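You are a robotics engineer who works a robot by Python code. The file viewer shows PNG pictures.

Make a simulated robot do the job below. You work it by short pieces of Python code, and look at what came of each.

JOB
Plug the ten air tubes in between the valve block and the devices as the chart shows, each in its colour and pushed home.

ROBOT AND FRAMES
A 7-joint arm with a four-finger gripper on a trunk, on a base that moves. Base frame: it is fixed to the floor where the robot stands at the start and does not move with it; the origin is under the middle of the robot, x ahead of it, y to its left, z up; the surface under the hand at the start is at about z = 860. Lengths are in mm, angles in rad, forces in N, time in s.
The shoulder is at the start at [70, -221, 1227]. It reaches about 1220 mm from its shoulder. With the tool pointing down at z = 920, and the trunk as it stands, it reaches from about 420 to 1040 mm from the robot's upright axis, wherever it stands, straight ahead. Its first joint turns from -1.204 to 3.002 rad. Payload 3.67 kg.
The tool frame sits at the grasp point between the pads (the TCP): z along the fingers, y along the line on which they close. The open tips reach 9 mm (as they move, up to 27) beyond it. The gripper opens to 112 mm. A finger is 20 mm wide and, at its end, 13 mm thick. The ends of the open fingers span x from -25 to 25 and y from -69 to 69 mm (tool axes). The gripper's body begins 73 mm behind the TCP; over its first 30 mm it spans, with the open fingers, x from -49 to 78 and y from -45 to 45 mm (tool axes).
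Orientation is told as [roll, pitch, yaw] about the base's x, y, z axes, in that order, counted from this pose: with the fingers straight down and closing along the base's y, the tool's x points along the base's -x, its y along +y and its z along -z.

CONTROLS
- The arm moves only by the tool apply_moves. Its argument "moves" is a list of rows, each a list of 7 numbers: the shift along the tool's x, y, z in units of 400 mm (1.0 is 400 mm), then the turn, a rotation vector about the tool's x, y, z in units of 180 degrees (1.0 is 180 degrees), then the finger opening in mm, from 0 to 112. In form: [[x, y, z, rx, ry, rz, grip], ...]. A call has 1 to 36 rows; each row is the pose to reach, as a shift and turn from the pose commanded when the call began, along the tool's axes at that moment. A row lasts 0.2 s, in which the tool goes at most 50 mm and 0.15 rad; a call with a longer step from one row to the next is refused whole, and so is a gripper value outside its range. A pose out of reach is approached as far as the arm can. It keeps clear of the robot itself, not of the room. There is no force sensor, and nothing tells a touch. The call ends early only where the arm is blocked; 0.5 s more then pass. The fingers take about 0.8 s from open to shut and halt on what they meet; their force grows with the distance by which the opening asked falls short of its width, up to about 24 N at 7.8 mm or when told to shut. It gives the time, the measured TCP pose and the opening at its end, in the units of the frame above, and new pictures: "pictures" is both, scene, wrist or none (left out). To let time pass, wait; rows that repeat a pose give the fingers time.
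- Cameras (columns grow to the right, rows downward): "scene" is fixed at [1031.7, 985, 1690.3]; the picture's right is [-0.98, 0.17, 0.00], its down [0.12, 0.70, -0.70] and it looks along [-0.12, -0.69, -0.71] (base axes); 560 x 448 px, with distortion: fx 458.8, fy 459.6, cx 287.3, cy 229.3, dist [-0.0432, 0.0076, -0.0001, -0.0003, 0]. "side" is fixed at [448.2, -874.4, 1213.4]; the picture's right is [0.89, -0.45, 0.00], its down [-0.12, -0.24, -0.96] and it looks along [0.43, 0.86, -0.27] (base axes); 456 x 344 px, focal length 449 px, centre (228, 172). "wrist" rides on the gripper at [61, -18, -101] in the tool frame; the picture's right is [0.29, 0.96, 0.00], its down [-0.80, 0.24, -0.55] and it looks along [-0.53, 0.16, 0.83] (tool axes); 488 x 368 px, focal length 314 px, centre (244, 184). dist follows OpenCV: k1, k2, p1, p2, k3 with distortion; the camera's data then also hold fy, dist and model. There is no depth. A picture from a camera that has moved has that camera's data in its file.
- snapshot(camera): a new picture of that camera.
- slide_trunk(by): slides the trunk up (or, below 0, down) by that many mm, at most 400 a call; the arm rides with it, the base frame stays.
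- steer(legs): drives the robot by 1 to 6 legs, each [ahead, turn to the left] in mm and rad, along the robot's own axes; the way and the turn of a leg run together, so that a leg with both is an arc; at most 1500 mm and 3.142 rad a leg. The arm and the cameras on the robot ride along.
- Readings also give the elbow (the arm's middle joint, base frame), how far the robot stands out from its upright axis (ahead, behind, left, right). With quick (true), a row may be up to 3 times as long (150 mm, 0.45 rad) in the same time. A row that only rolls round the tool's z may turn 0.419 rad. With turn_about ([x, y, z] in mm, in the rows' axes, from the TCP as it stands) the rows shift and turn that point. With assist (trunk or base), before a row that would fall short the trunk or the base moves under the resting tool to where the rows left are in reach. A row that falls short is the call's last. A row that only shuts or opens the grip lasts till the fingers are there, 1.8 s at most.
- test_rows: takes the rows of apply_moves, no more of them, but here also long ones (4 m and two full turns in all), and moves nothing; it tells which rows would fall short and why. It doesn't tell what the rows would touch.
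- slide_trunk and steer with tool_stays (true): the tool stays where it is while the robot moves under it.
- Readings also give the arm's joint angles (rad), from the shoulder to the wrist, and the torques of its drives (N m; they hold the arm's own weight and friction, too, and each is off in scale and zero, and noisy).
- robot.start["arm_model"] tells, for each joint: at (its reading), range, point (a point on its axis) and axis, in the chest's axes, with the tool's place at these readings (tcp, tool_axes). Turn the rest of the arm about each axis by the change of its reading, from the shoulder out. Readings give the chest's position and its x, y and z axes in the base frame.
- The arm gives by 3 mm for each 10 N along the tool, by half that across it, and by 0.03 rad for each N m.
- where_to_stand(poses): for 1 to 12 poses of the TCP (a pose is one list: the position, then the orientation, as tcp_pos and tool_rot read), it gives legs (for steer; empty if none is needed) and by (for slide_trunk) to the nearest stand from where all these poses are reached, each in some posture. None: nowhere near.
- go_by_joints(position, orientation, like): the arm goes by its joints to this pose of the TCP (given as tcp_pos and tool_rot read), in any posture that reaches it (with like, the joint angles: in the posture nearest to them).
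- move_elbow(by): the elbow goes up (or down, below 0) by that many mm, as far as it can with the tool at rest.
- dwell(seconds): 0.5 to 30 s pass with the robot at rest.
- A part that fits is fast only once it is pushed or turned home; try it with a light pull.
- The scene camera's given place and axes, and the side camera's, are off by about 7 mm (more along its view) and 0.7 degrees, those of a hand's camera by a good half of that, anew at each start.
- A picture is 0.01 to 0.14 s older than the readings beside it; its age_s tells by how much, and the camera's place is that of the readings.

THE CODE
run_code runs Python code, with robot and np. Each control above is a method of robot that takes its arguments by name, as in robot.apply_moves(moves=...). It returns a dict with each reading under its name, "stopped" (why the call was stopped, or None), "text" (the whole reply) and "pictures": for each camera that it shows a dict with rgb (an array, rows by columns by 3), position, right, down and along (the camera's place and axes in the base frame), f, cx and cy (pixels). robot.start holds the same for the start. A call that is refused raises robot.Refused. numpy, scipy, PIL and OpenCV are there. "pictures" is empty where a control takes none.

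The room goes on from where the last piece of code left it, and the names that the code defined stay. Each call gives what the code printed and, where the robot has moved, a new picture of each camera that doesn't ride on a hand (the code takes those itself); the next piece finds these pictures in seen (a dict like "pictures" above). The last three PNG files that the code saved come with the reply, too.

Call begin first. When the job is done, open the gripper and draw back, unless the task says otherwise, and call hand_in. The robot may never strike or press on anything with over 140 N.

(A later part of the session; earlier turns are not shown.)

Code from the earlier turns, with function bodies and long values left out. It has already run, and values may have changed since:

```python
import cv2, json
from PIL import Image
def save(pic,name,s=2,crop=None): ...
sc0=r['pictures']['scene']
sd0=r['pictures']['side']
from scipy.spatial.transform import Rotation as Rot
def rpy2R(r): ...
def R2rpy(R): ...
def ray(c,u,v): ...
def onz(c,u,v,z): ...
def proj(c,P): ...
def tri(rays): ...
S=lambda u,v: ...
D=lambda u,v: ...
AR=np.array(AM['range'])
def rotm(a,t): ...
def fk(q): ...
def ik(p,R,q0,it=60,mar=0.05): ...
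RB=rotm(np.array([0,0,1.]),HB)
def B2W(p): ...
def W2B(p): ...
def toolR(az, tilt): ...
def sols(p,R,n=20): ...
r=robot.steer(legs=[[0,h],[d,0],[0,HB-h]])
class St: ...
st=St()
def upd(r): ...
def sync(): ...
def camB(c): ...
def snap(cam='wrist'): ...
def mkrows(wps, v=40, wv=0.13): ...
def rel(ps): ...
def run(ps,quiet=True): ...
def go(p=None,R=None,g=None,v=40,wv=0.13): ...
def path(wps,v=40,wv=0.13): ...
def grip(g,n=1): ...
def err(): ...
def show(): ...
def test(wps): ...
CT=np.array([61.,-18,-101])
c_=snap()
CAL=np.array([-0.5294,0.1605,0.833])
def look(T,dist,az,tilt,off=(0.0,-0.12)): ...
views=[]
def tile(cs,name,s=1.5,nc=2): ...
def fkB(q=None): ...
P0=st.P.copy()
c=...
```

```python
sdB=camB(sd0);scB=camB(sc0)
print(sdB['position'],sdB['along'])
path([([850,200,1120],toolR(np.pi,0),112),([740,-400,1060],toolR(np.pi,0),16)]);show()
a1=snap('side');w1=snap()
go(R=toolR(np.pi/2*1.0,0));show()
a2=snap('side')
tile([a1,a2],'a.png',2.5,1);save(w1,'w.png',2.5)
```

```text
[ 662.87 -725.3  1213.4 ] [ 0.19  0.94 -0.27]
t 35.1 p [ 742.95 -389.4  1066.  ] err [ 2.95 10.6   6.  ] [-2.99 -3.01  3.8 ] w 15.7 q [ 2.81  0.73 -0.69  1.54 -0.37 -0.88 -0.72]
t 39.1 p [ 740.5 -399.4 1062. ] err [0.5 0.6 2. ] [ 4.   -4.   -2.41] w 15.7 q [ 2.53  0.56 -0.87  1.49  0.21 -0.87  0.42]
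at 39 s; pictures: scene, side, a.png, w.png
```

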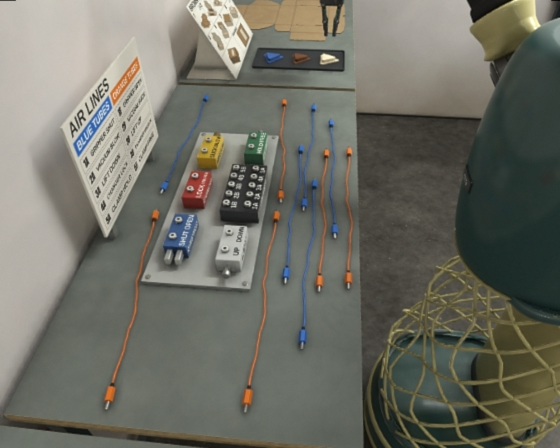

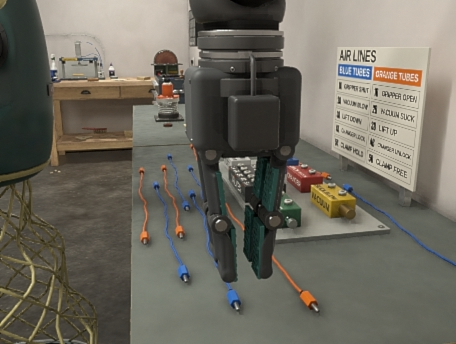

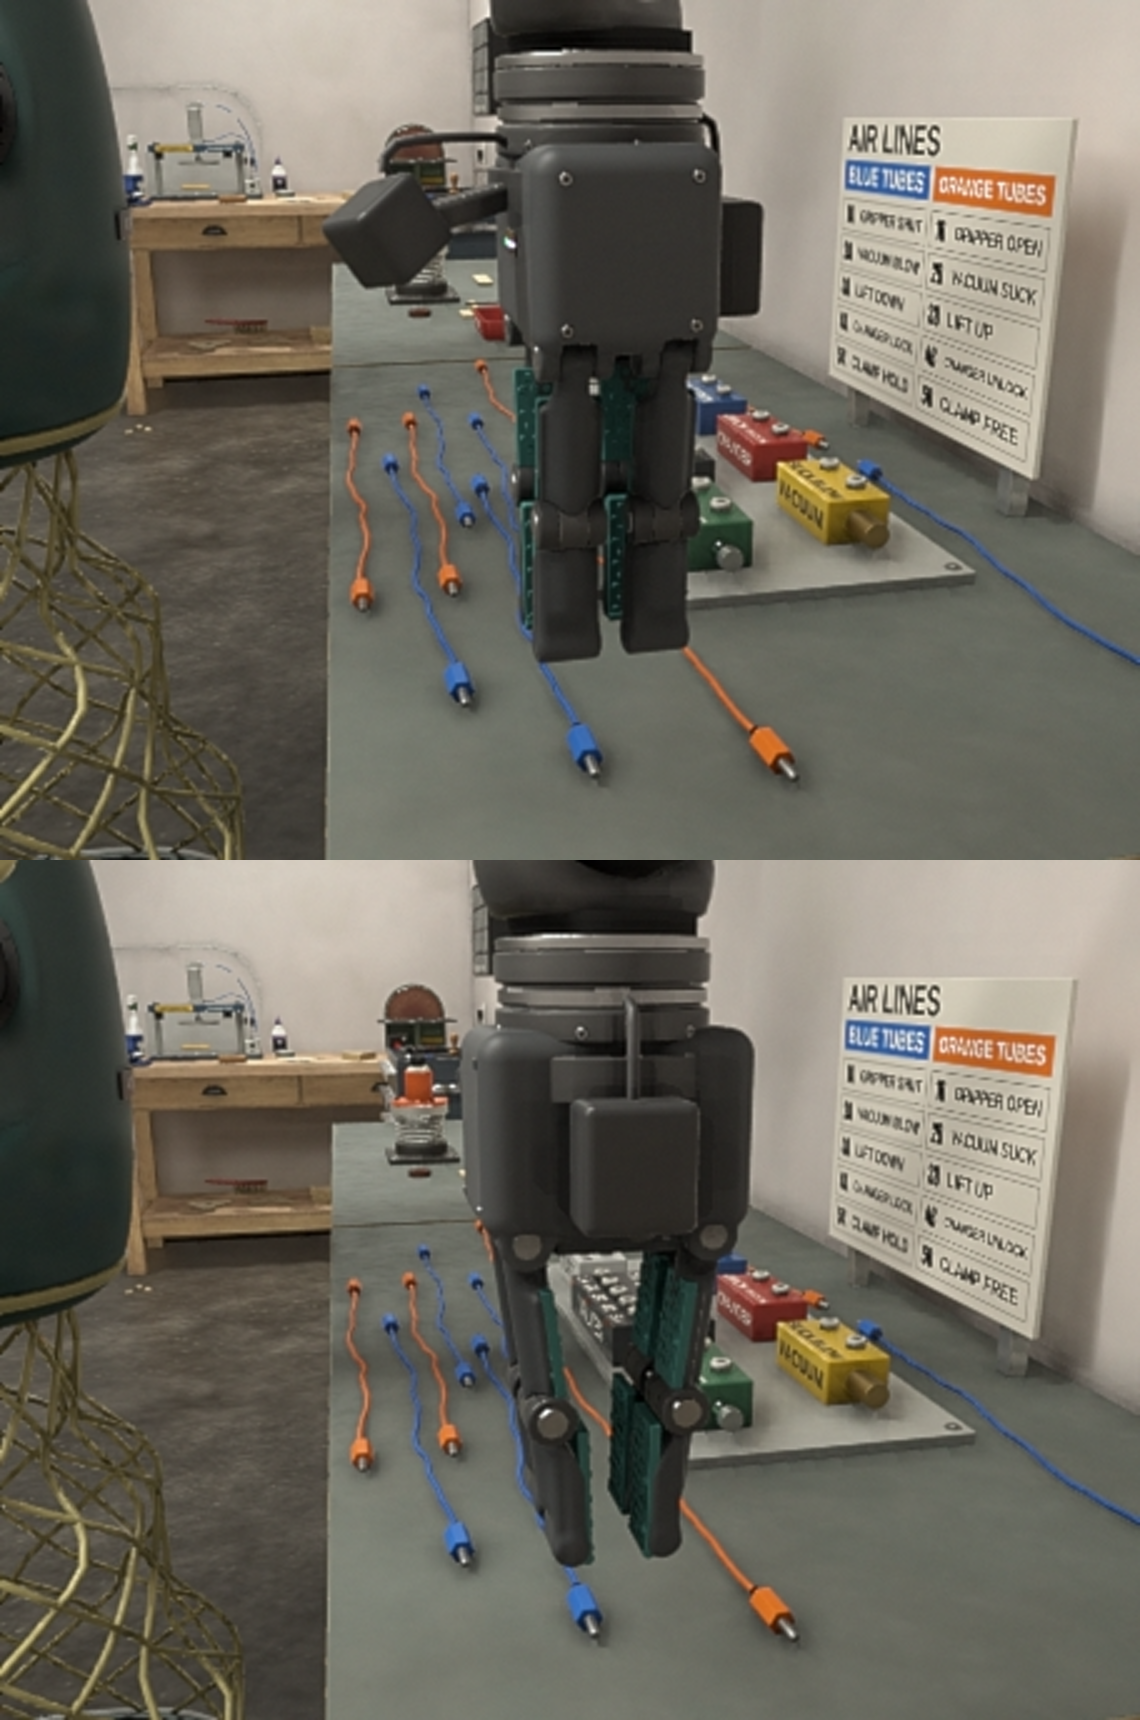

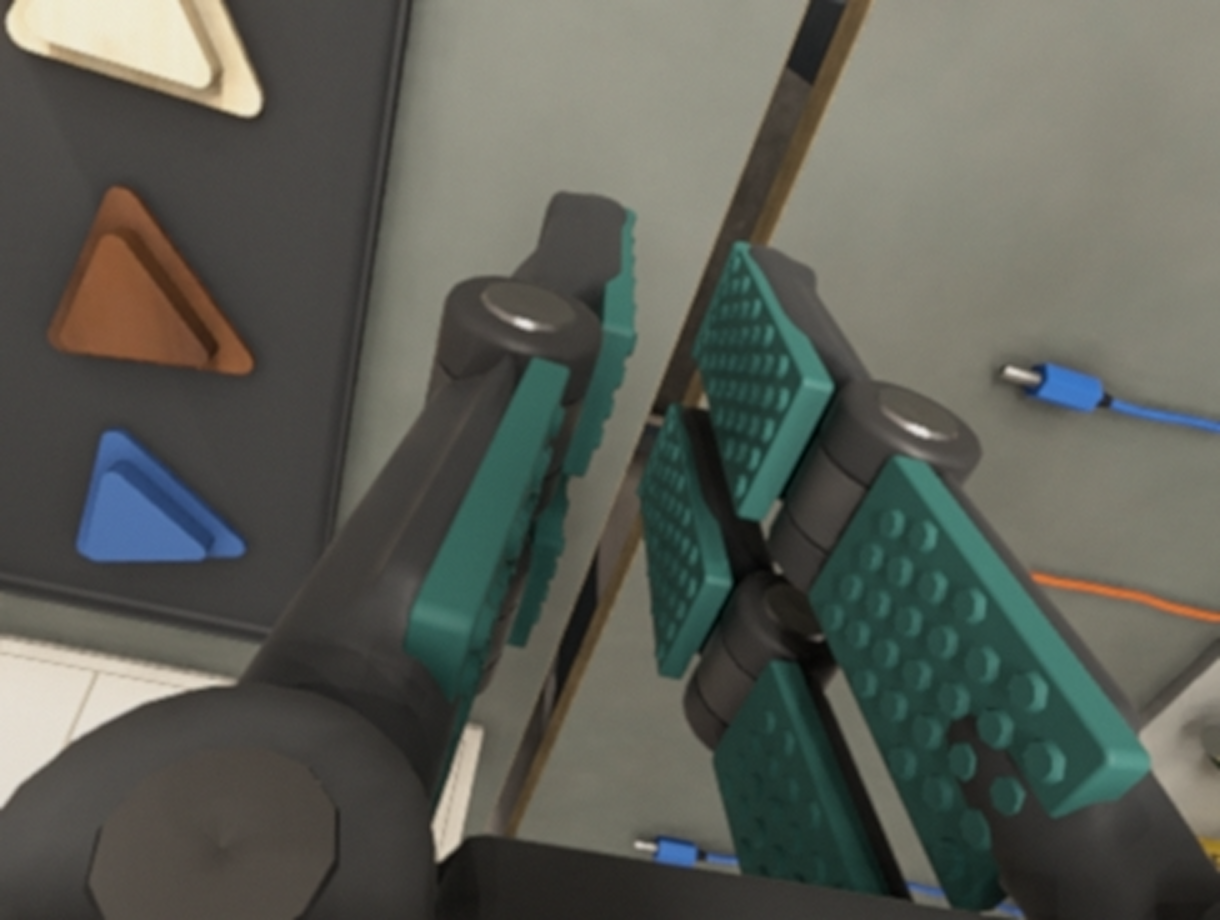

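```python
def gos(p=None,R=None,g=None,v=40,wv=0.13,n=3):
    ps=mkrows([(st.P if p is None else p,st.Q if R is None else R,st.g if g is None else g)],v,wv)
    return run(ps+[ps[-1]]*n)
go([850,100,1120],toolR(np.pi/2,0),112)
v2=[]
for T,d,az,ti in [((1000,130,915),270,np.pi/2,10),((990,310,915),270,np.pi/2,25),((990,330,915),230,np.pi/2,-15),((1000,500,915),270,np.pi/2,10)]:
    p,R=look(T,d,az,ti);print(p)
    gos(p,R);show();v2.append(snap())
tile(v2,'w.png')
print(st.r['text'])
```

```text
[ 982.68  160.09 1062.58]
t 45.4 p [ 982.38  161.1  1063.5 ] err [-0.3   1.01  0.92] [-1.53 -1.97  0.25] w 111.6 q [ 2.47 -0.08 -0.3   1.8   0.58 -0.84  0.93]
[ 972.68  300.87 1065.34]
t 47.1 p [ 969.89  304.27 1066.3 ] err [-2.79  3.41  0.96] [ 0.67 -0.   -2.4 ] w 111.6 q [ 2.51 -0.04 -0.09  1.86  0.73 -0.84  0.94]
[ 977.92  393.76 1005.99]
t 52.2 p [ 976.44  394.49 1005.8 ] err [-1.47  0.73 -0.19] [ 3.8  -2.89  4.37] w 111.6 q [ 2.4  -0.1   0.33  1.78 -0.58 -0.79  2.3 ]
[ 982.68  530.09 1062.58]
t 54.4 p [ 980.66  530.41 1059.9 ] err [-2.03  0.32 -2.68] [ 3.47 -1.97 -0.75] w 111.6 q [ 2.37  0.07  0.58  1.74 -0.41 -0.72  2.24]
t: 54.4
tcp_pos: [1085.8, 253.1, 1059.9]
tool_rot: [0.002, 0.178, -1.838]
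gripper_width: 111.6
joint angles: [2.367, 0.066, 0.576, 1.735, -0.415, -0.716, 2.238]
joint torques: [33.28, 8.56, 12.21, -11.09, 0.36, 0.32, 0.35]
elbow: [738.8, 41.6, 1579.5]
joints allow a turn about the tool's z of: [1.222, -5.76]
trunk travel left (down, up): [-675.0, 165.0]
robot x, y, heading: [372.5, 397.5, -0.287]
stands out: [804.0, 280.0, 300.0, 315.0]
chest position: [372.4, 397.9, 1226.0]
chest axes: [[0.9572, -0.2895, -0.0002], [0.2895, 0.9572, 0.0], [0.0002, -0.0001, 1.0]]
at 54 s; pictures: scene, side, w.png
```

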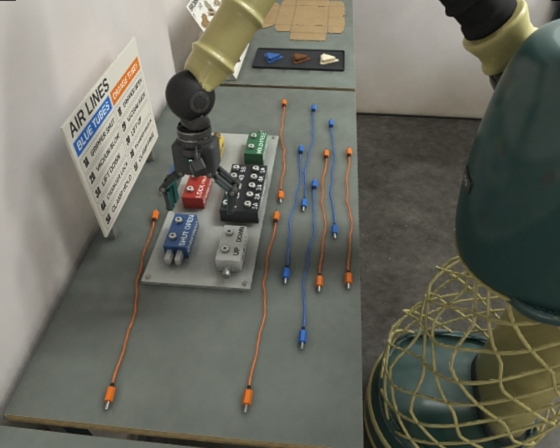

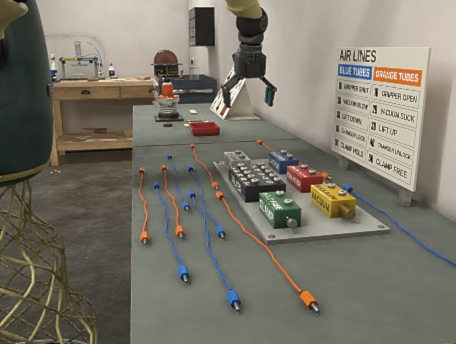

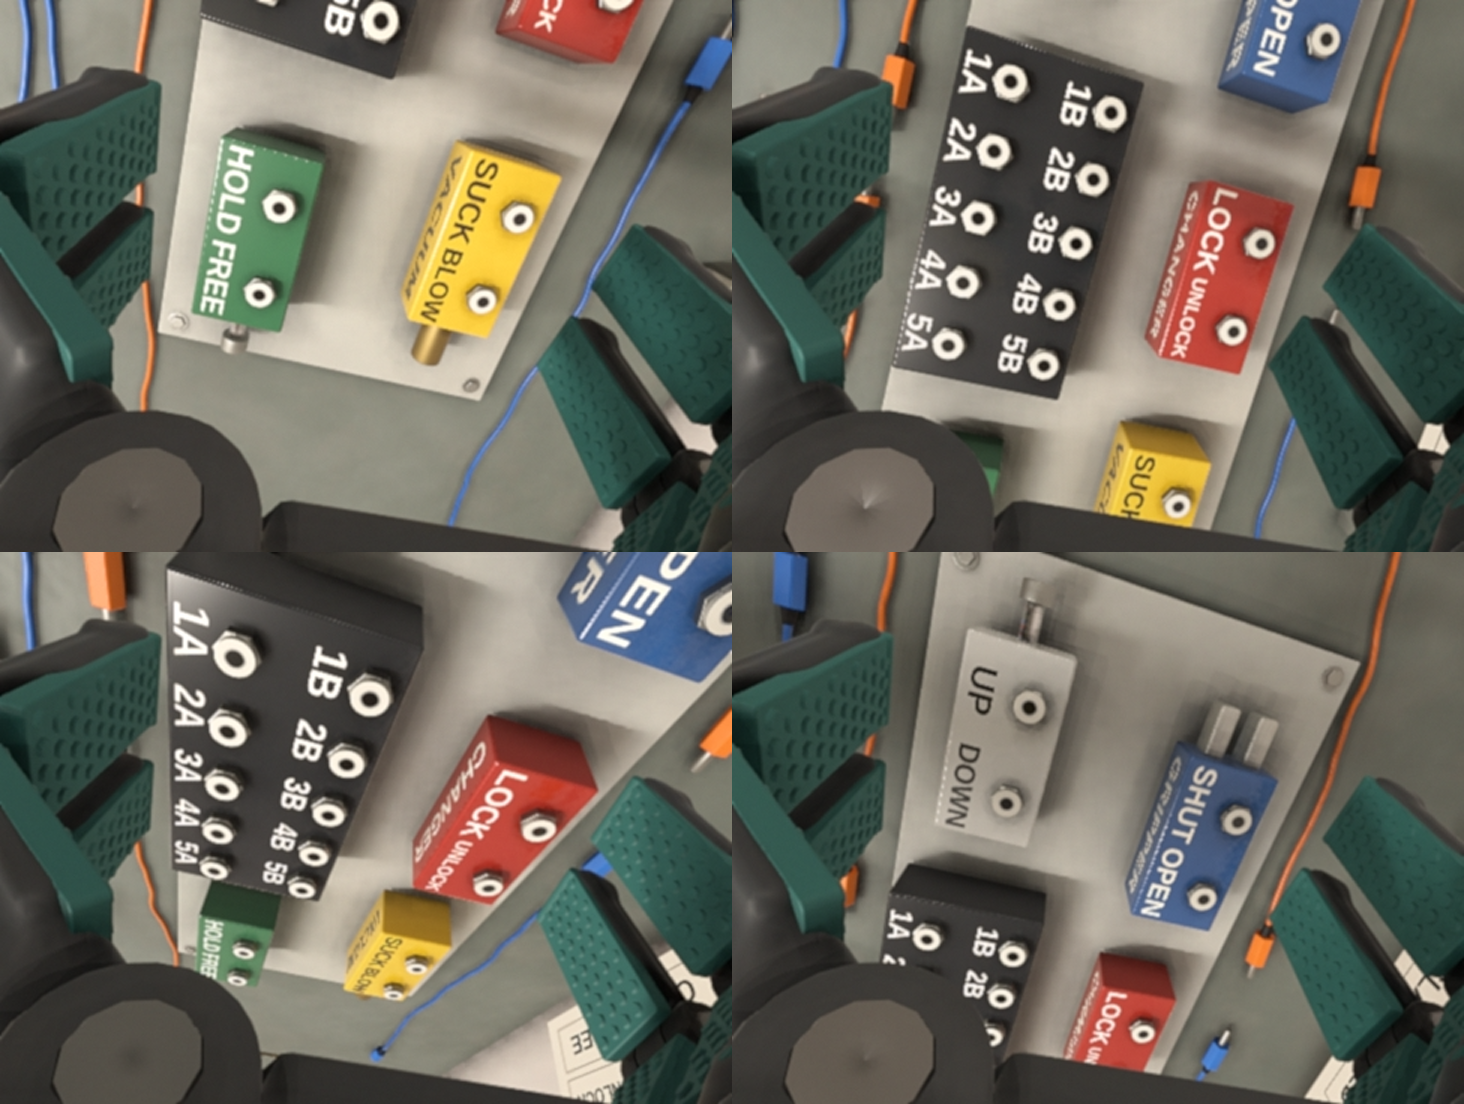

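```python
go([950,400,1080],toolR(np.pi,0))
v3=[]
for T,d,az,ti in [((1000,480,915),270,-np.pi/2,10),((990,310,915),270,-np.pi/2,25),((990,290,915),230,-np.pi/2,-15),((1000,130,915),270,-np.pi/2,10),((940,310,915),160,np.pi,-25),((1000,310,915),330,np.pi,20)]:
    p,R=look(T,d,az,ti);print(p)
    gos(p,R);show();v3.append(snap())
tile(v3,'w.png',1.4)
save(v3[4],'a.png',5,(130,60,380,260))
```

```text
[1017.32  449.91 1062.58]
t 60.6 p [1016.   450.4 1062.5] err [-1.32  0.49 -0.08] [ 0.53 -0.98  1.18] w 111.6 q [ 2.1   0.3   0.95  1.64 -1.14 -1.29 -0.5 ]
[1007.32  319.13 1065.34]
t 62.5 p [1008.99  319.42 1066.3 ] err [1.67 0.28 0.96] [-0.67 -1.81  2.85] w 111.6 q [ 2.18  0.37  0.8   1.72 -1.26 -1.42 -0.54]
[1002.08  226.24 1005.99]
t 64.8 p [1001.86  227.9  1006.4 ] err [-0.22  1.66  0.41] [-5.8   0.01 -4.  ] w 111.6 q [ 2.03  0.84  0.92  1.77 -1.11 -1.06 -0.89]
[1017.32   99.91 1062.58]
t 66.4 p [1013.96  102.45 1061.7 ] err [-3.35  2.54 -0.88] [1.53 2.96 0.48] w 111.6 q [ 2.2   0.81  0.78  1.72 -1.32 -1.34 -0.89]
[915.14 307.07 949.62]
t 70.0 p [914.23 307.3  949.8 ] err [-0.92  0.23  0.18] [4.53 3.34 3.91] w 111.6 q [ 2.08  0.73  0.79  2.22 -2.03 -0.95  1.59]
[ 990.04  284.83 1124.75]
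t 72.5 p [ 987.33  284.47 1124.2 ] err [-2.71 -0.36 -0.55] [ 1.88 -1.06  1.12] w 111.6 q [ 2.11  0.6   0.97  1.59 -0.88 -1.57  0.74]
at 72 s; pictures: scene, side, w.png, a.png
```

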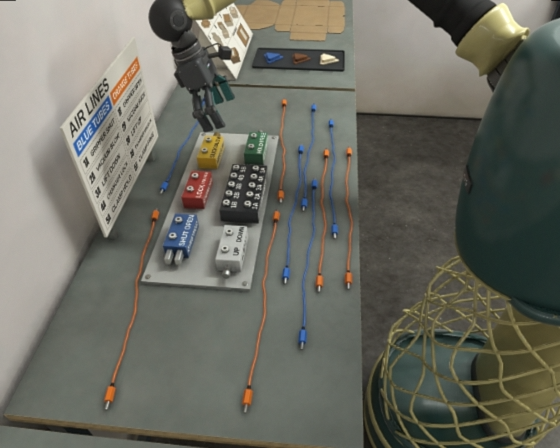

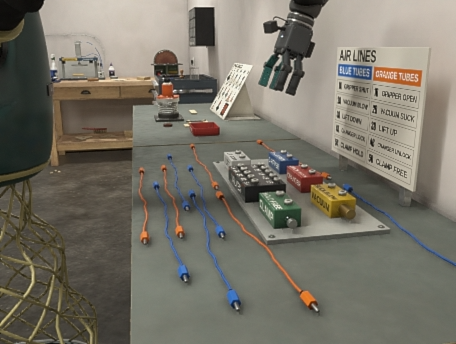

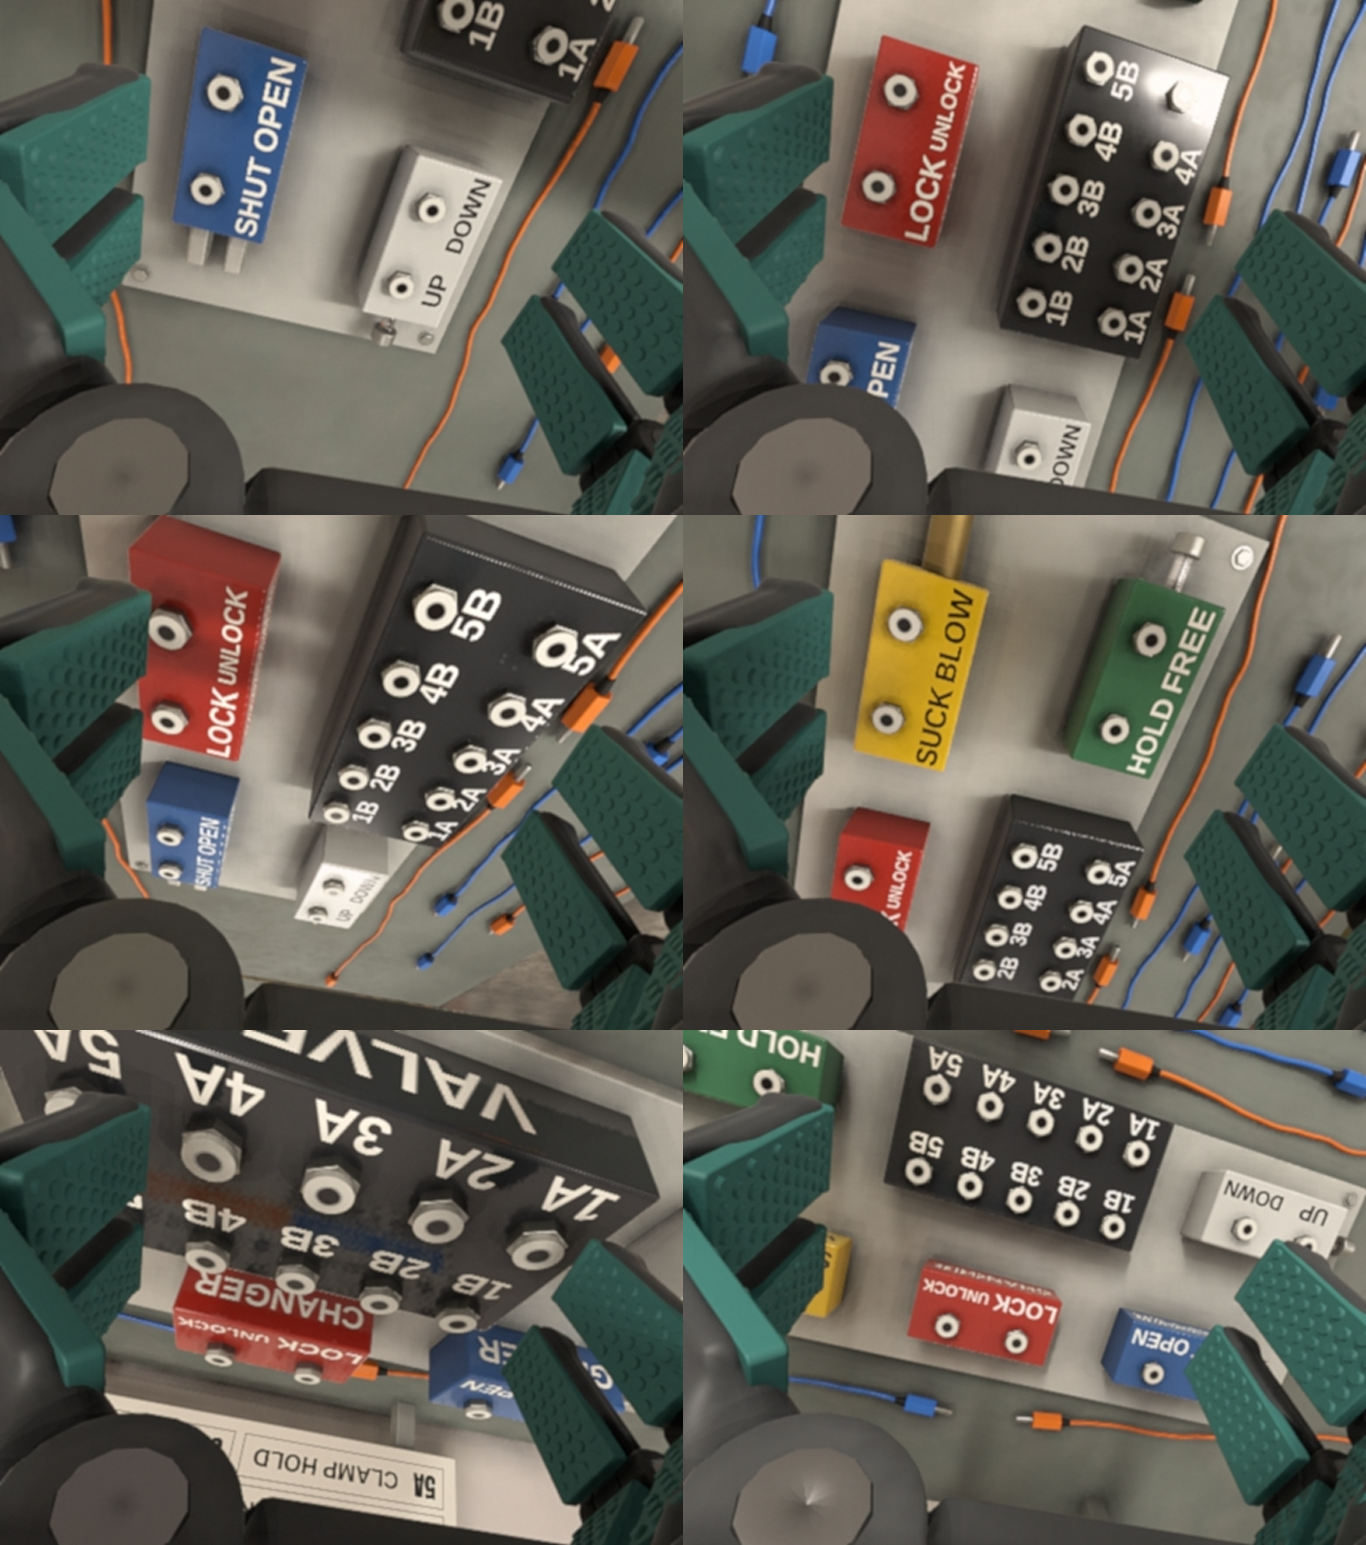

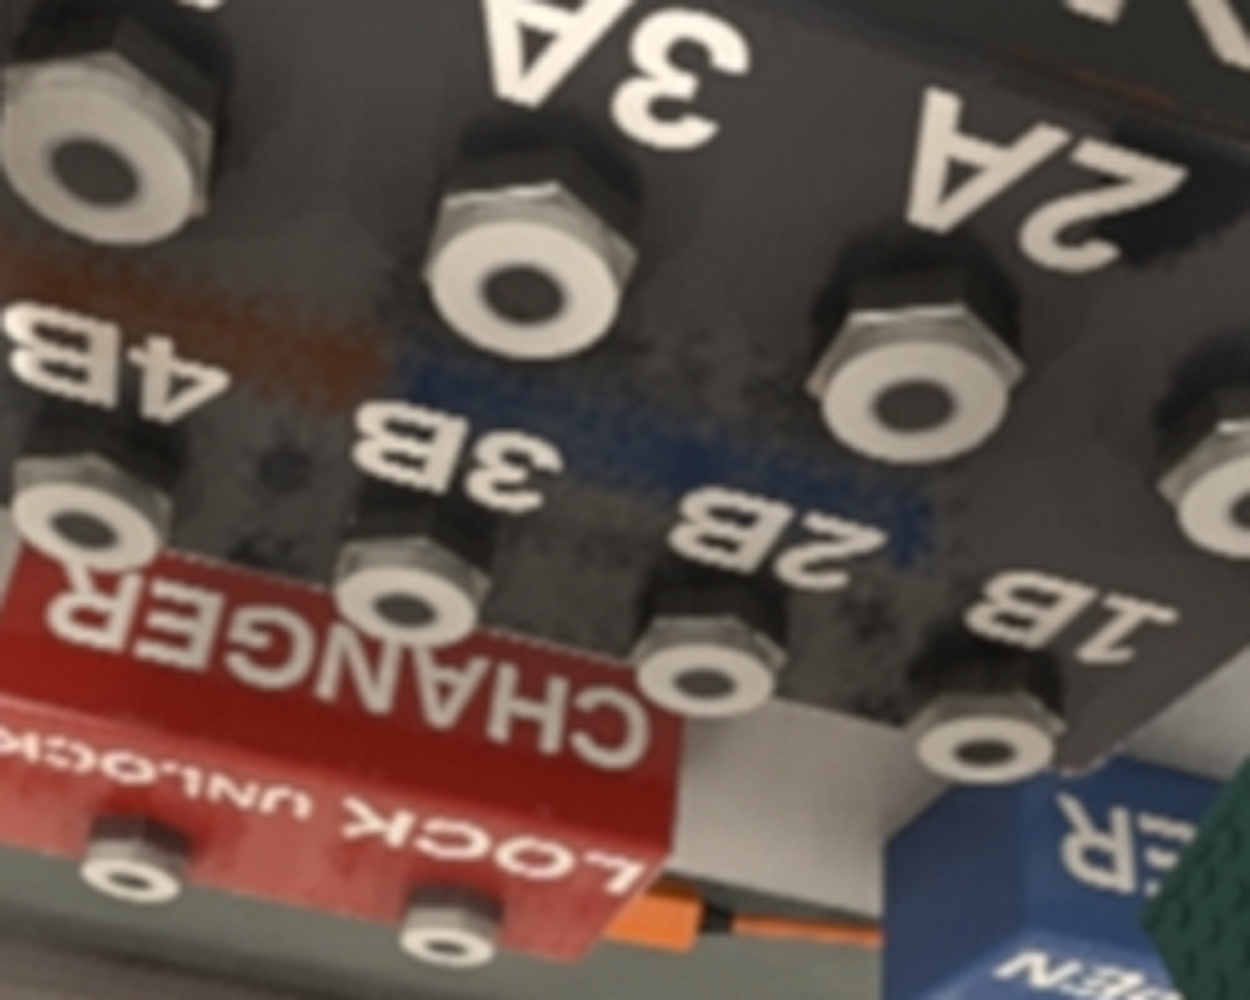

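```python
PORT={'FREE':(940,86),'HOLD':(940,142),'DOWN':(941,484),'UP':(941,540),'BLOW':(1070,118),'SUCK':(1070,173),'UNLOCK':(1070,287),'LOCK':(1070,342),'OPEN':(1070,456),'SHUT':(1070,511)}
for i in range(5):
    PORT[f'{5-i}A']=(914,241+36.5*i);PORT[f'{5-i}B']=(966,241+36.5*i)
PORT={k:np.array([*v,915.]) for k,v in PORT.items()}
def rect(c,ctr,half,res,ex=(1,0,0),ey=(0,1,0),interp=cv2.INTER_CUBIC):
    # image of a plane patch; columns along ex, rows along ey
    hx,hy=(half,half) if np.isscalar(half) else half
    xs=np.arange(-hx,hx+1e-6,res);ys=np.arange(-hy,hy+1e-6,res)
    X,Y=np.meshgrid(xs,ys)
    P=np.array(ctr,float)+X[...,None]*np.array(ex)+Y[...,None]*np.array(ey)
    uv=proj(c,P.reshape(-1,3)).reshape(*X.shape,2).astype(np.float32)
    return cv2.remap(c['rgb'],uv[...,0]-PO,uv[...,1]-PO,interp,borderMode=cv2.BORDER_CONSTANT)
PO=0.5   # pixel centre offset
def ringT(res=0.25,ri=3.4,ro=6.6):
    xs=np.arange(-ro,ro+1e-6,res);n=int(ro/res);xs=np.arange(-n,n+1)*res
    X,Y=np.meshgrid(xs,xs);r=np.hypot(X,Y)
    T=1/(1+np.exp(-(r-ri)/0.35));return T.astype(np.float32),(r<=ro).astype(np.float32)
def findport(c,P,search=12,res=0.25):
    uv=proj(c,P)[0]
    if not(8<uv[0]<c['rgb'].shape[1]-8 and 8<uv[1]<c['rgb'].shape[0]-8): return None
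    T,M=ringT(res);n=T.shape[0]//2
    im=rect(c,P,search+n*res,res).astype(np.float32);g=im.min(2)
    Tm=(T-(T*M).sum()/M.sum())*M
    num=cv2.matchTemplate(g,Tm,cv2.TM_CCORR);s1=cv2.matchTemplate(g,M,cv2.TM_CCORR);s2=cv2.matchTemplate(g*g,M,cv2.TM_CCORR)
    sc=num/np.sqrt((np.maximum(s2-s1*s1/M.sum(),0)+25*M.sum())*(Tm*Tm).sum())
    j,i=np.unravel_index(sc.argmax(),sc.shape)
    if min(i,j)==0 or i==sc.shape[1]-1 or j==sc.shape[0]-1: return None
    di=0.5*(sc[j,i-1]-sc[j,i+1])/(sc[j,i-1]-2*sc[j,i]+sc[j,i+1]);dj=0.5*(sc[j-1,i]-sc[j+1,i])/(sc[j-1,i]-2*sc[j,i]+sc[j+1,i])
    Q=P+np.array([(i+di)*res-search,(j+dj)*res-search,0])
    return Q,proj(c,Q)[0],float(sc[j,i])
allv=views+v2+v3
obs=[]
for vi,c in enumerate(allv):
    s=''
    for k,P in PORT.items():
        f=findport(c,P,14)
        if f and f[2]>0.8: obs.append((vi,k,f[1],f[2])); s+=f' {k}({f[0][0]-P[0]:.0f},{f[0][1]-P[1]:.0f};{f[2]:.2f})'
    print(vi,s)
```

```text
0  3A(7,-13;0.99) 3B(12,-13;0.98) 2A(7,-11;0.99) 2B(12,-12;0.98) 1A(7,-10;0.99) 1B(12,-10;0.98)
1  LOCK(12,-13;0.98) OPEN(12,-7;0.97) 3B(7,-13;0.99) 2B(7,-12;0.99) 1B(7,-11;0.99)
2  5A(5,-8;0.99) 5B(9,-8;0.99) 4A(5,-7;0.99) 4B(9,-8;0.99)
3  DOWN(7,-10;0.99) UP(7,-9;0.99)
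4 
5  LOCK(-12,-9;0.93)
6  LOCK(-14,-6;0.94) 5A(7,13;0.98) 5B(12,13;0.98)
7  LOCK(-12,-11;0.94) OPEN(-12,3;0.95) 3B(13,10;0.98) 2A(9,11;0.98) 2B(13,12;0.98)
8  DOWN(1,-13;0.99) UP(1,-12;0.99)
9  DOWN(2,-7;0.98) OPEN(9,-11;0.82)
10  DOWN(3,-1;0.92) UP(3,0;0.91) OPEN(11,-5;0.96) SHUT(12,-3;0.95) 2A(-1,-13;0.98) 2B(4,-13;0.98) 1A(-1,-11;0.97) 1B(4,-11;0.97)
11  UNLOCK(8,-11;0.98) 5A(-0,-12;0.98) 5B(4,-12;0.98) 4A(-0,-11;0.98) 4B(4,-11;0.98) 3A(-0,-10;0.97) 3B(4,-10;0.98) 2A(-0,-9;0.97) 2B(4,-9;0.97)
12  3A(9,-13;0.95) 2A(9,-11;0.94) 1A(10,-8;0.93)
13  DOWN(7,-7;0.98) OPEN(12,-10;0.98)
at 72 s; pictures: none, as the robot has not moved
```

```python
from scipy.optimize import least_squares
CR_NOM=np.stack([[0.2884,0.9575,0],[-0.7978,0.2397,-0.5532],[-0.5294,0.1605,0.833]],1)
CR_NOM=np.mean([c['tR'].T@np.stack([c['right'],c['down'],c['along']],1) for c in allv],0);u_,s_,v_=np.linalg.svd(CR_NOM);CR_NOM=u_@v_
CT_NOM=np.mean([c['tR'].T@(c['position']-c['tp']) for c in allv],0);print(CT_NOM,CR_NOM)
HE=np.zeros(7)
def toolpose(c):
    Rc=np.stack([c['right'],c['down'],c['along']],1)@CR_NOM.T
    R=Rot.from_matrix([Rc,Rc,c['tR']]).mean().as_matrix()
    return 0.5*(c['tp']+c['position']-R@CT_NOM),R
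def mkcam(tp,tR,he=None,rgb=None):
    he=HE if he is None else he
    R=tR@CR_NOM@Rot.from_rotvec(he[3:6]).as_matrix()
    return dict(position=tp+tR@(CT_NOM+he[:3]),right=R[:,0],down=R[:,1],along=R[:,2],f=314.4*(1+he[6]),cx=244.,cy=184.,rgb=rgb,tp=tp,tR=tR)
def cal(c,he=None): return mkcam(*toolpose(c),he,c['rgb'])
PORT0={k:v.copy() for k,v in PORT.items()}
for k in PORT: PORT[k]=PORT0[k]+[6,-9,0]
def detect(cams,search,thr=0.88):
    obs=[]
    for vi,c in enumerate(cams):
        for k,P in PORT.items():
            f=findport(c,P,search)
            if f and f[2]>thr: obs.append((vi,k,f[1],f[2]))
    return obs
def ba(obs,allv,fixf=True):
    keys=list(PORT);tps=[toolpose(c) for c in allv];nv=len(allv)
    def unpack(x):
        he=x[:7];P=x[7:67].reshape(20,3);d=x[67:].reshape(nv,6)
        return he,P,d,[mkcam(tps[i][0]+d[i,:3],Rot.from_rotvec(d[i,3:]).as_matrix()@tps[i][1],he,allv[i]['rgb']) for i in range(nv)]
    idx=[[j for j,o in enumerate(obs) if o[0]==i] for i in range(nv)]
    def f(x):
        he,P,d,cams=unpack(x);r=[]
        for i in range(nv):
            if idx[i]: r.append(((proj(cams[i],P[[keys.index(obs[j][1]) for j in idx[i]]])-np.array([obs[j][2] for j in idx[i]]))/0.2).ravel())
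        r+=[(d[:,:3]/0.6).ravel(),(d[:,3:]/0.0012).ravel(),he[:3]/4,he[3:6]/0.008,[he[6]/(1e-5 if fixf else 0.02)]]
        return np.concatenate(r)
    x0=np.r_[HE,np.array([PORT[k] for k in keys]).ravel(),np.zeros(nv*6)]
    s=least_squares(f,x0,loss='soft_l1',x_scale='jac',max_nfev=40)
    he,P,d,cams=unpack(s.x);r=f(s.x)[:2*len(obs)]*0.2
    print('n',len(obs),'rms',r.std(),'med',np.median(abs(r)),'max',abs(r).max(),'he',he[:3],he[3:]*1000,'d',d[:,:3].std(),d[:,3:].std()*1000)
    return he,dict(zip(keys,P)),cams
obs=detect([cal(c) for c in allv],17,0.93)
from collections import Counter
print(Counter(o[0] for o in obs))
for vi,k,uv,s in obs:
    if vi in(4,5,6,7,9): print(vi,k,(onz(cal(allv[vi]),*uv,915)-PORT[k])[:2],end='; ')
```

```text
[  60.88  -18.27 -101.62] [[ 0.29 -0.8  -0.53]
 [ 0.96  0.24  0.16]
 [ 0.   -0.55  0.83]]
Counter({13: 15, 0: 14, 5: 14, 10: 14, 11: 13, 6: 12, 9: 12, 2: 9, 1: 7, 12: 7, 7: 6, 3: 5, 8: 5, 4: 4})
4 FREE [  4.88 -10.26]; 4 HOLD [ 5.02 -9.94]; 4 BLOW [ 10.17 -11.03]; 4 SUCK [10.29 -9.85]; 5 SUCK [ 11.18 -16.87]; 5 UNLOCK [11.25 -9.72]; 5 LOCK [11.37 -8.39]; 5 OPEN [11.46 -1.61]; 5 5A [  2.36 -10.7 ]; 5 5B [  6.8  -10.67]; 5 4A [ 2.43 -9.52]; 5 4B [ 6.86 -9.54]; 5 3A [ 2.5  -8.35]; 5 3B [ 6.93 -8.44]; 5 2A [ 2.56 -7.21]; 5 2B [ 7.   -7.28]; 5 1A [ 2.64 -6.1 ]; 5 1B [ 7.06 -6.22]; 6 UNLOCK [ 11.87 -13.57]; 6 LOCK [ 12.19 -11.73]; 6 5A [  1.09 -15.53]; 6 5B [  6.19 -15.27]; 6 4A [  1.3  -13.85]; 6 4B [  6.39 -13.69]; 6 3A [  1.51 -12.21]; 6 3B [  6.63 -12.24]; 6 2A [  1.72 -10.55]; 6 2B [  6.82 -10.65]; 6 1A [ 1.96 -8.96]; 6 1B [ 7.03 -9.09]; 7 DOWN [ 5.41 -7.16]; 7 UP [ 5.62 -6.84]; 7 OPEN [ 11.82 -10.63]; 7 SHUT [11.9 -9.3]; 7 1A [  2.82 -15.92]; 7 1B [  7.28 -15.9 ]; 9 DOWN [-3.62  1.16]; 9 UNLOCK [  2.61 -10.71]; 9 LOCK [ 2.79 -9.31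]; 9 5B [ -1.85 -11.25]; 9 4A [-5.99 -9.98]; 9 4B [ -1.81 -10.24]; 9 3A [-5.93 -9.21]; 9 3B [-1.8  -9.32]; 9 2A [-5.89 -8.19]; 9 2B [-1.71 -8.23]; 9 1A [-5.85 -7.25]; 9 1B [-1.67 -7.25];
at 72 s; pictures: none, as the robot has not moved
```

```python
HE,PORT,cams=ba(obs,allv)
obs=detect(cams,3,0.9)
HE2,P2,cams2=ba(obs,allv,False)
HE,PORT,cams=ba(obs,allv)
for k,v in PORT.items(): print(k,v,P2[k]-v)
print(np.linalg.norm(PORT['1A']-PORT['5A'])/4,np.linalg.norm(PORT['1A']-PORT['1B']),np.linalg.norm(PORT['UP']-PORT['DOWN']))
```

```text
n 137 rms 0.08028048554849682 med 0.04389675269790416 max 0.29064455915508347 he [-0.76 -0.82  2.2 ] [ 0.01 -2.53  6.68  0.  ] d 1.955534692406049 1.7703018519527927
n 149 rms 0.035027864576480966 med 0.019462941711765325 max 0.20628880932991933 he [-4.4  -4.1   7.04] [ 0.56  5.54  1.6  -1.28] d 0.36295961315687364 0.38543865773566754
n 149 rms 0.03626635833575476 med 0.01899908694277741 max 0.22029323319503646 he [-4.22 -4.16  6.92] [ 0.35  5.57  1.5  -0.  ] d 0.3639689088477738 0.3858033137155918
FREE [948.51  69.75 918.11] [-0.03 -0.01  0.11]
HOLD [948.61 123.76 918.22] [-0.02 -0.01  0.1 ]
DOWN [949.52 469.97 918.24] [0.01 0.02 0.09]
UP [949.67 524.   918.33] [0.02 0.03 0.11]
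BLOW [1078.65   99.45  918.2 ] [-0.01 -0.02  0.1 ]
SUCK [1078.78  153.49  918.27] [ 0.   -0.02  0.08]
UNLOCK [1079.12  269.57  918.16] [ 0.01 -0.02  0.08]
LOCK [1079.29  323.56  918.19] [ 0.02 -0.01  0.08]
OPEN [1079.56  439.62  918.21] [0.04 0.01 0.08]
SHUT [1079.77  493.66  918.13] [0.05 0.02 0.08]
5A [920.88 224.9  918.27] [-0.01  0.01  0.09]
5B [974.92 224.76 918.17] [-0.01 -0.    0.09]
4A [920.97 260.91 918.26] [-0.    0.01  0.09]
4B [975.02 260.81 918.14] [-0.   -0.    0.08]
3A [921.07 296.92 918.27] [-0.    0.    0.09]
3B [975.1  296.79 918.28] [ 0.   -0.    0.08]
2A [921.14 332.97 918.23] [0.   0.   0.09]
2B [975.2  332.82 918.24] [0.01 0.   0.08]
1A [921.25 368.96 918.22] [0.   0.   0.09]
1B [975.3  368.83 918.22] [0.01 0.   0.09]
36.01729972791955 54.04995966242598 54.030017660151955
at 72 s; pictures: none, as the robot has not moved
```

```python
TC=mkcam(np.zeros(3),np.eye(3))
print(TC['position'])
def ony(c,u,v,y):
    o,d=ray(c,u,v); return o+d*(y-o[1])/d[1]
for uv in [(738,243),(693,350),(672,405),(640,490),(803,385),(738,515),(710,582),(660,673)]:
    print(uv,ony(TC,uv[0]/2.5,uv[1]/2.5,7.85))
t=dict(TC,rgb=w1['rgb'])
im=rect(t,(0,7.85,0),(40,45),0.1,ex=(1,0,0),ey=(0,0,1))
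for x in(-25,-5,5,25): cv2.line(im,(400+x*10,0),(400+x*10,900),(255,255,0),1)
for z in(-20,0,20,25,30): cv2.line(im,(0,450+z*10),(800,450+z*10),(255,0,0),1)
Image.fromarray(im).save('a.png')
# plug seen in many views
ims=[]
for i in (0,1,3,5,9,13):
    ims.append(rect(cams[i],(1166,385,868),(30,50),0.2))
for i in (0,5,8,9,10,13):
    ims.append(rect(cams[i],(848,360,868),(30,50),0.2))
tile(ims,'b.png',1,6)
```

```text
[ 56.66 -22.43 -94.69]
(738, 243) [25.59  7.85 22.31]
(693, 350) [ 6.3   7.85 23.77]
(672, 405) [-4.31  7.85 23.24]
(640, 490) [-22.24   7.85  22.04]
(803, 385) [ 26.01   7.85 -23.69]
(738, 515) [  8.41   7.85 -23.52]
(710, 582) [ -0.97   7.85 -24.9 ]
(660, 673) [-19.13   7.85 -23.55]
at 72 s; pictures: a.png, b.png
```

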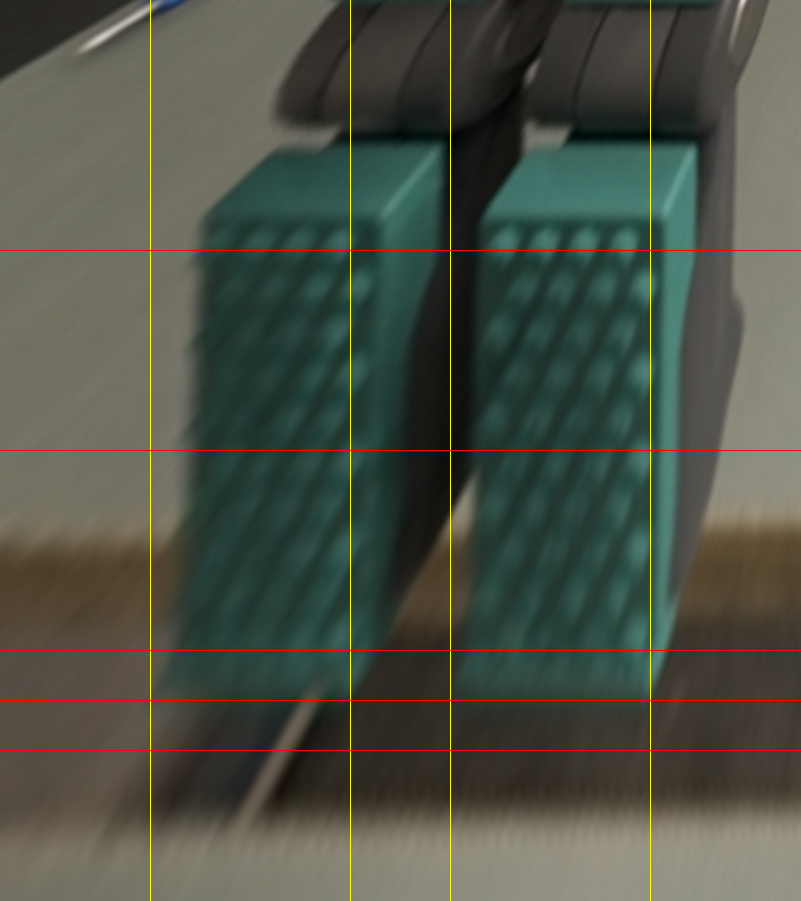

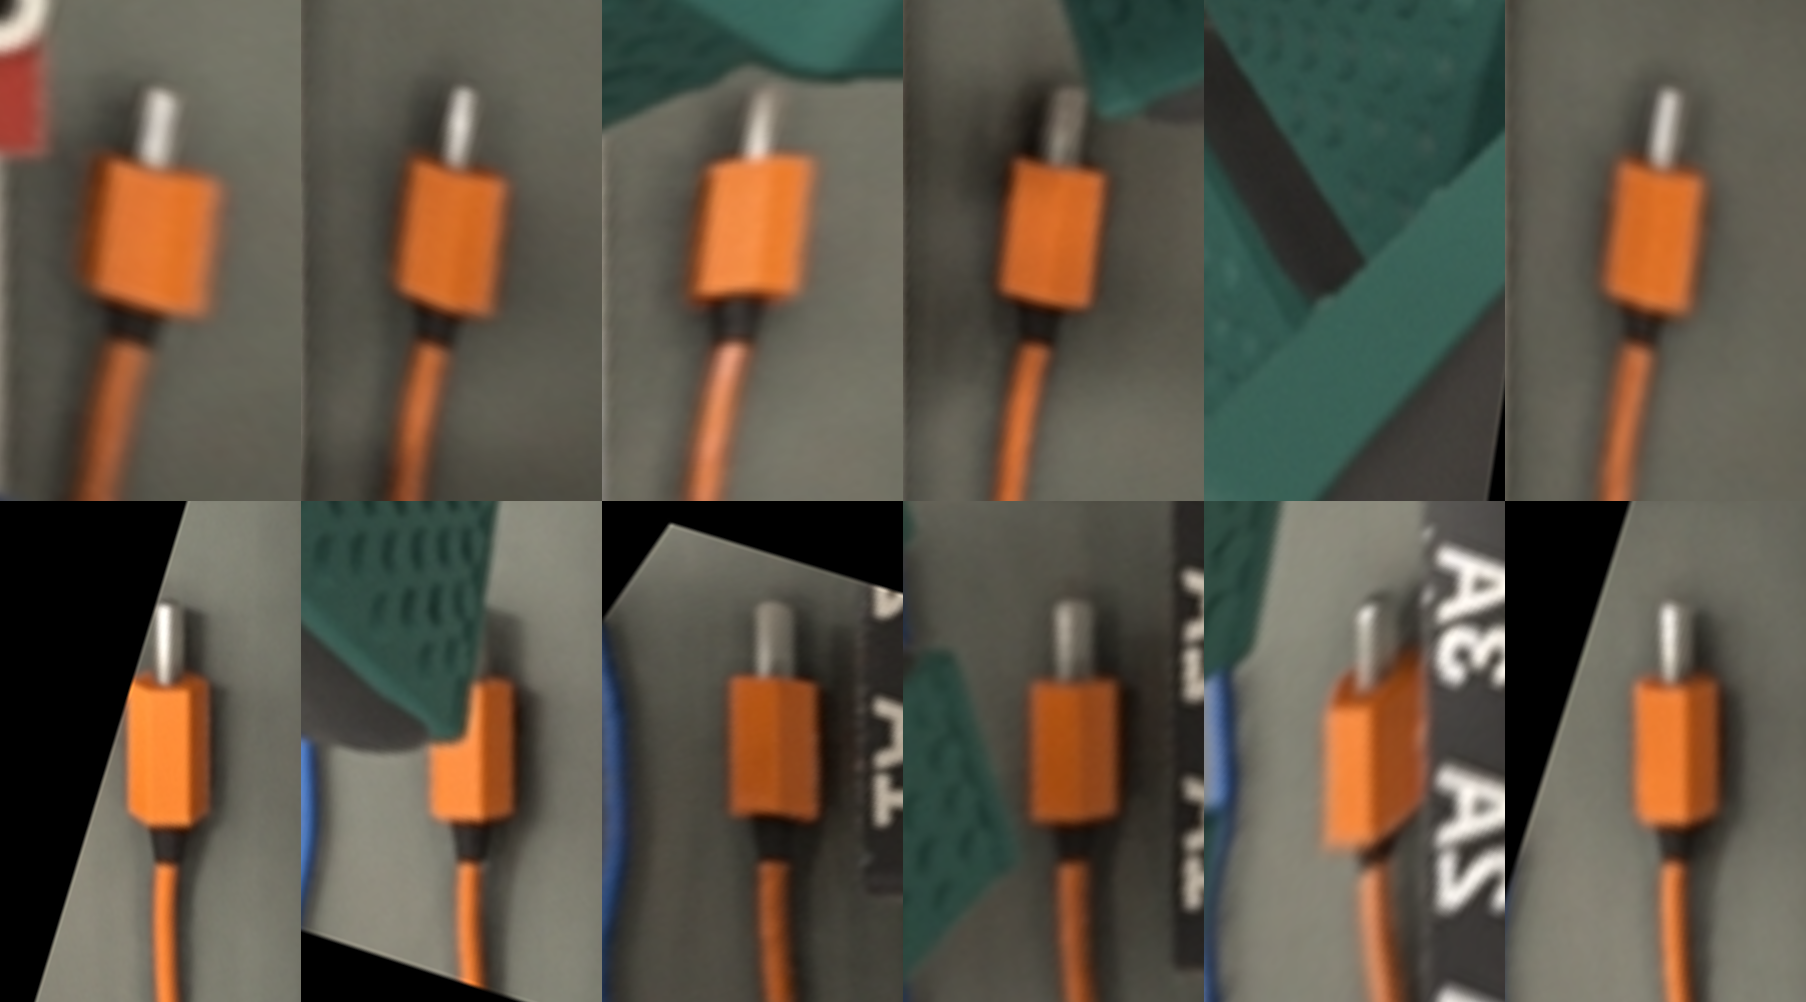

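```python
import pickle
pickle.dump(dict(HE=HE,PORT=PORT,CR=CR_NOM,CT=CT_NOM),open('cal.pkl','wb'))
TH=np.radians(20)
KAP=np.array([-25,0,24.5])
def pickR(az,th=TH): return toolR(az,np.pi/2-th)
def insR(az,th=TH): return toolR(az,-th)
def toC(p,R): return st.cR.T@(np.array(p,float)-st.cp),st.cR.T@R
def margin(q): return np.minimum(q-AR[:,0],AR[:,1]-q)
def elbow(q): return st.cp+st.cR@fk(q)[2][3]
def postures(p,R,n=60):
    pc,Rc=toC(p,R);S_=sols(pc,Rc,n)
    S_.sort(key=lambda q:-(min(margin(q).min(),0.45)+elbow(q)[2]/1500))
    return S_
print(st.r['elbow'],elbow(st.q))
for p,R in [((1166,420,890),pickR(-np.pi/2)),((1110,830,890),pickR(np.pi/2)),((1060,440,960),insR(np.pi)),((900,300,960),insR(np.pi)),((661,100,890),pickR(-np.pi/2)),((661,510,890),pickR(np.pi/2))]:
    print(p)
    for q in postures(p,R)[:5]: print('  ',q,'m',margin(q).min().round(2),elbow(q))
# block heights
c=cams[12]
ims=[rect(cams[i],(1000,300,910),(140,110),0.4) for i in (0,5,9,13)]
tile(ims,'a.png',1,2)
```

```text
[675.3, -202.3, 1441.4] [ 704.51  -18.99 1438.91]
(1166, 420, 890)
   [ 1.57 -0.23  0.63  0.72 -1.65 -1.89 -0.77] m 0.11 [ 822.72  384.48 1199.28]
   [ 1.55 -0.2   0.72  0.72 -1.74 -1.93 -0.77] m 0.08 [ 824.77  373.44 1190.29]
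   [ 1.54 -0.19  0.76  0.72 -1.79 -1.95 -0.78] m 0.06 [ 825.51  368.5  1185.71]
(1110, 830, 890)
   [ 1.41  0.02  1.25  1.01 -0.05 -0.55  1.45] m 0.42 [ 830.32  267.79 1133.58]
   [ 1.23  0.05  1.6   1.01 -0.67 -0.62  1.78] m 0.45 [ 809.68  256.4  1055.17]
   [ 1.56 -0.06  0.93  1.01  0.54 -0.59  1.12] m 0.35 [ 836.31  302.89 1200.48]
   [ 1.17  0.04  1.73  1.01  2.28  0.67 -1.27] m 0.44 [ 799.15  259.47 1027.57]
   [ 1.61 -0.1   0.81  1.01  0.74 -0.64  1.02] m 0.31 [ 835.08  321.35 1222.41]
(1060, 440, 960)
   [ 2.19  0.17  0.58  1.76 -1.38 -0.61  1.33] m 0.57 [ 754.18  178.37 1500.37]
   [ 1.97  0.4   0.92  1.76  1.49  0.94 -1.79] m 0.75 [ 773.81   72.47 1397.03]
   [ 1.9   0.44  1.02  1.76  1.44  1.02 -1.8 ] m 0.75 [ 776.17   53.82 1366.42]
   [ 1.83  0.47  1.12  1.76 -1.76 -1.1   1.33] m 0.75 [ 777.6    37.88 1333.45]
   [ 1.7   0.52  1.29  1.76  1.29  1.23 -1.85] m 0.75 [ 777.7    18.78 1276.11]
(900, 300, 960)
   [ 2.5  -0.09  0.07  2.22  0.09  0.07 -0.01] m 0.29 [ 658.14  296.63 1620.01]
   [ 2.49 -0.03  0.11  2.22 -2.42 -0.1   2.49] m 0.29 [ 660.35  269.3  1619.77]
   [ 2.49 -0.01  0.12  2.22 -2.29 -0.11  2.34] m 0.29 [ 661.07  259.74 1619.28]
   [ 2.48  0.08  0.17  2.22  1.15  0.19 -1.14] m 0.29 [ 664.03  216.24 1614.33]
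   [ 2.48  0.1   0.18  2.22  1.18  0.21 -1.18] m 0.29 [ 664.61  206.68 1612.64]
(661, 100, 890)
   [ 2.04 -0.08  0.11  2.39  1.55  1.27 -2.76] m 0.12 [ 797.81  292.89 1427.04]
   [ 2.05 -0.24  0.03  2.39  1.61  1.1  -2.76] m 0.12 [ 785.63  373.08 1426.17]
   [ 1.9   0.42  0.4   2.4  -1.76 -1.83  0.33] m 0.12 [ 776.53   45.77 1352.47]
   [ 2.05 -0.35 -0.02  2.39  1.64  0.98 -2.77] m 0.05 [ 772.83  424.99 1419.16]
   [ 2.05 -0.35 -0.02  2.39  1.64  0.98 -2.77] m 0.05 [ 772.83  424.99 1419.16]
(661, 510, 890)
   [ 2.04 -0.16  0.05  2.4   1.82 -1.32 -0.37] m 0.12 [ 793.06  332.78 1427.61]
   [ 2.03 -0.06  0.11  2.4   1.79 -1.2  -0.39] m 0.12 [ 798.89  278.54 1426.36]
   [ 1.96  0.29  0.29  2.4   1.73 -0.83 -0.48] m 0.12 [ 789.97  106.3  1386.28]
   [ 1.95  0.33  0.31  2.4   1.72 -0.79 -0.48] m 0.12 [ 786.73   90.11 1379.36]
   [ 1.94  0.37  0.34  2.4  -1.43  0.74  2.65] m 0.12 [ 781.6    68.38 1369.09]
at 72 s; pictures: a.png
```

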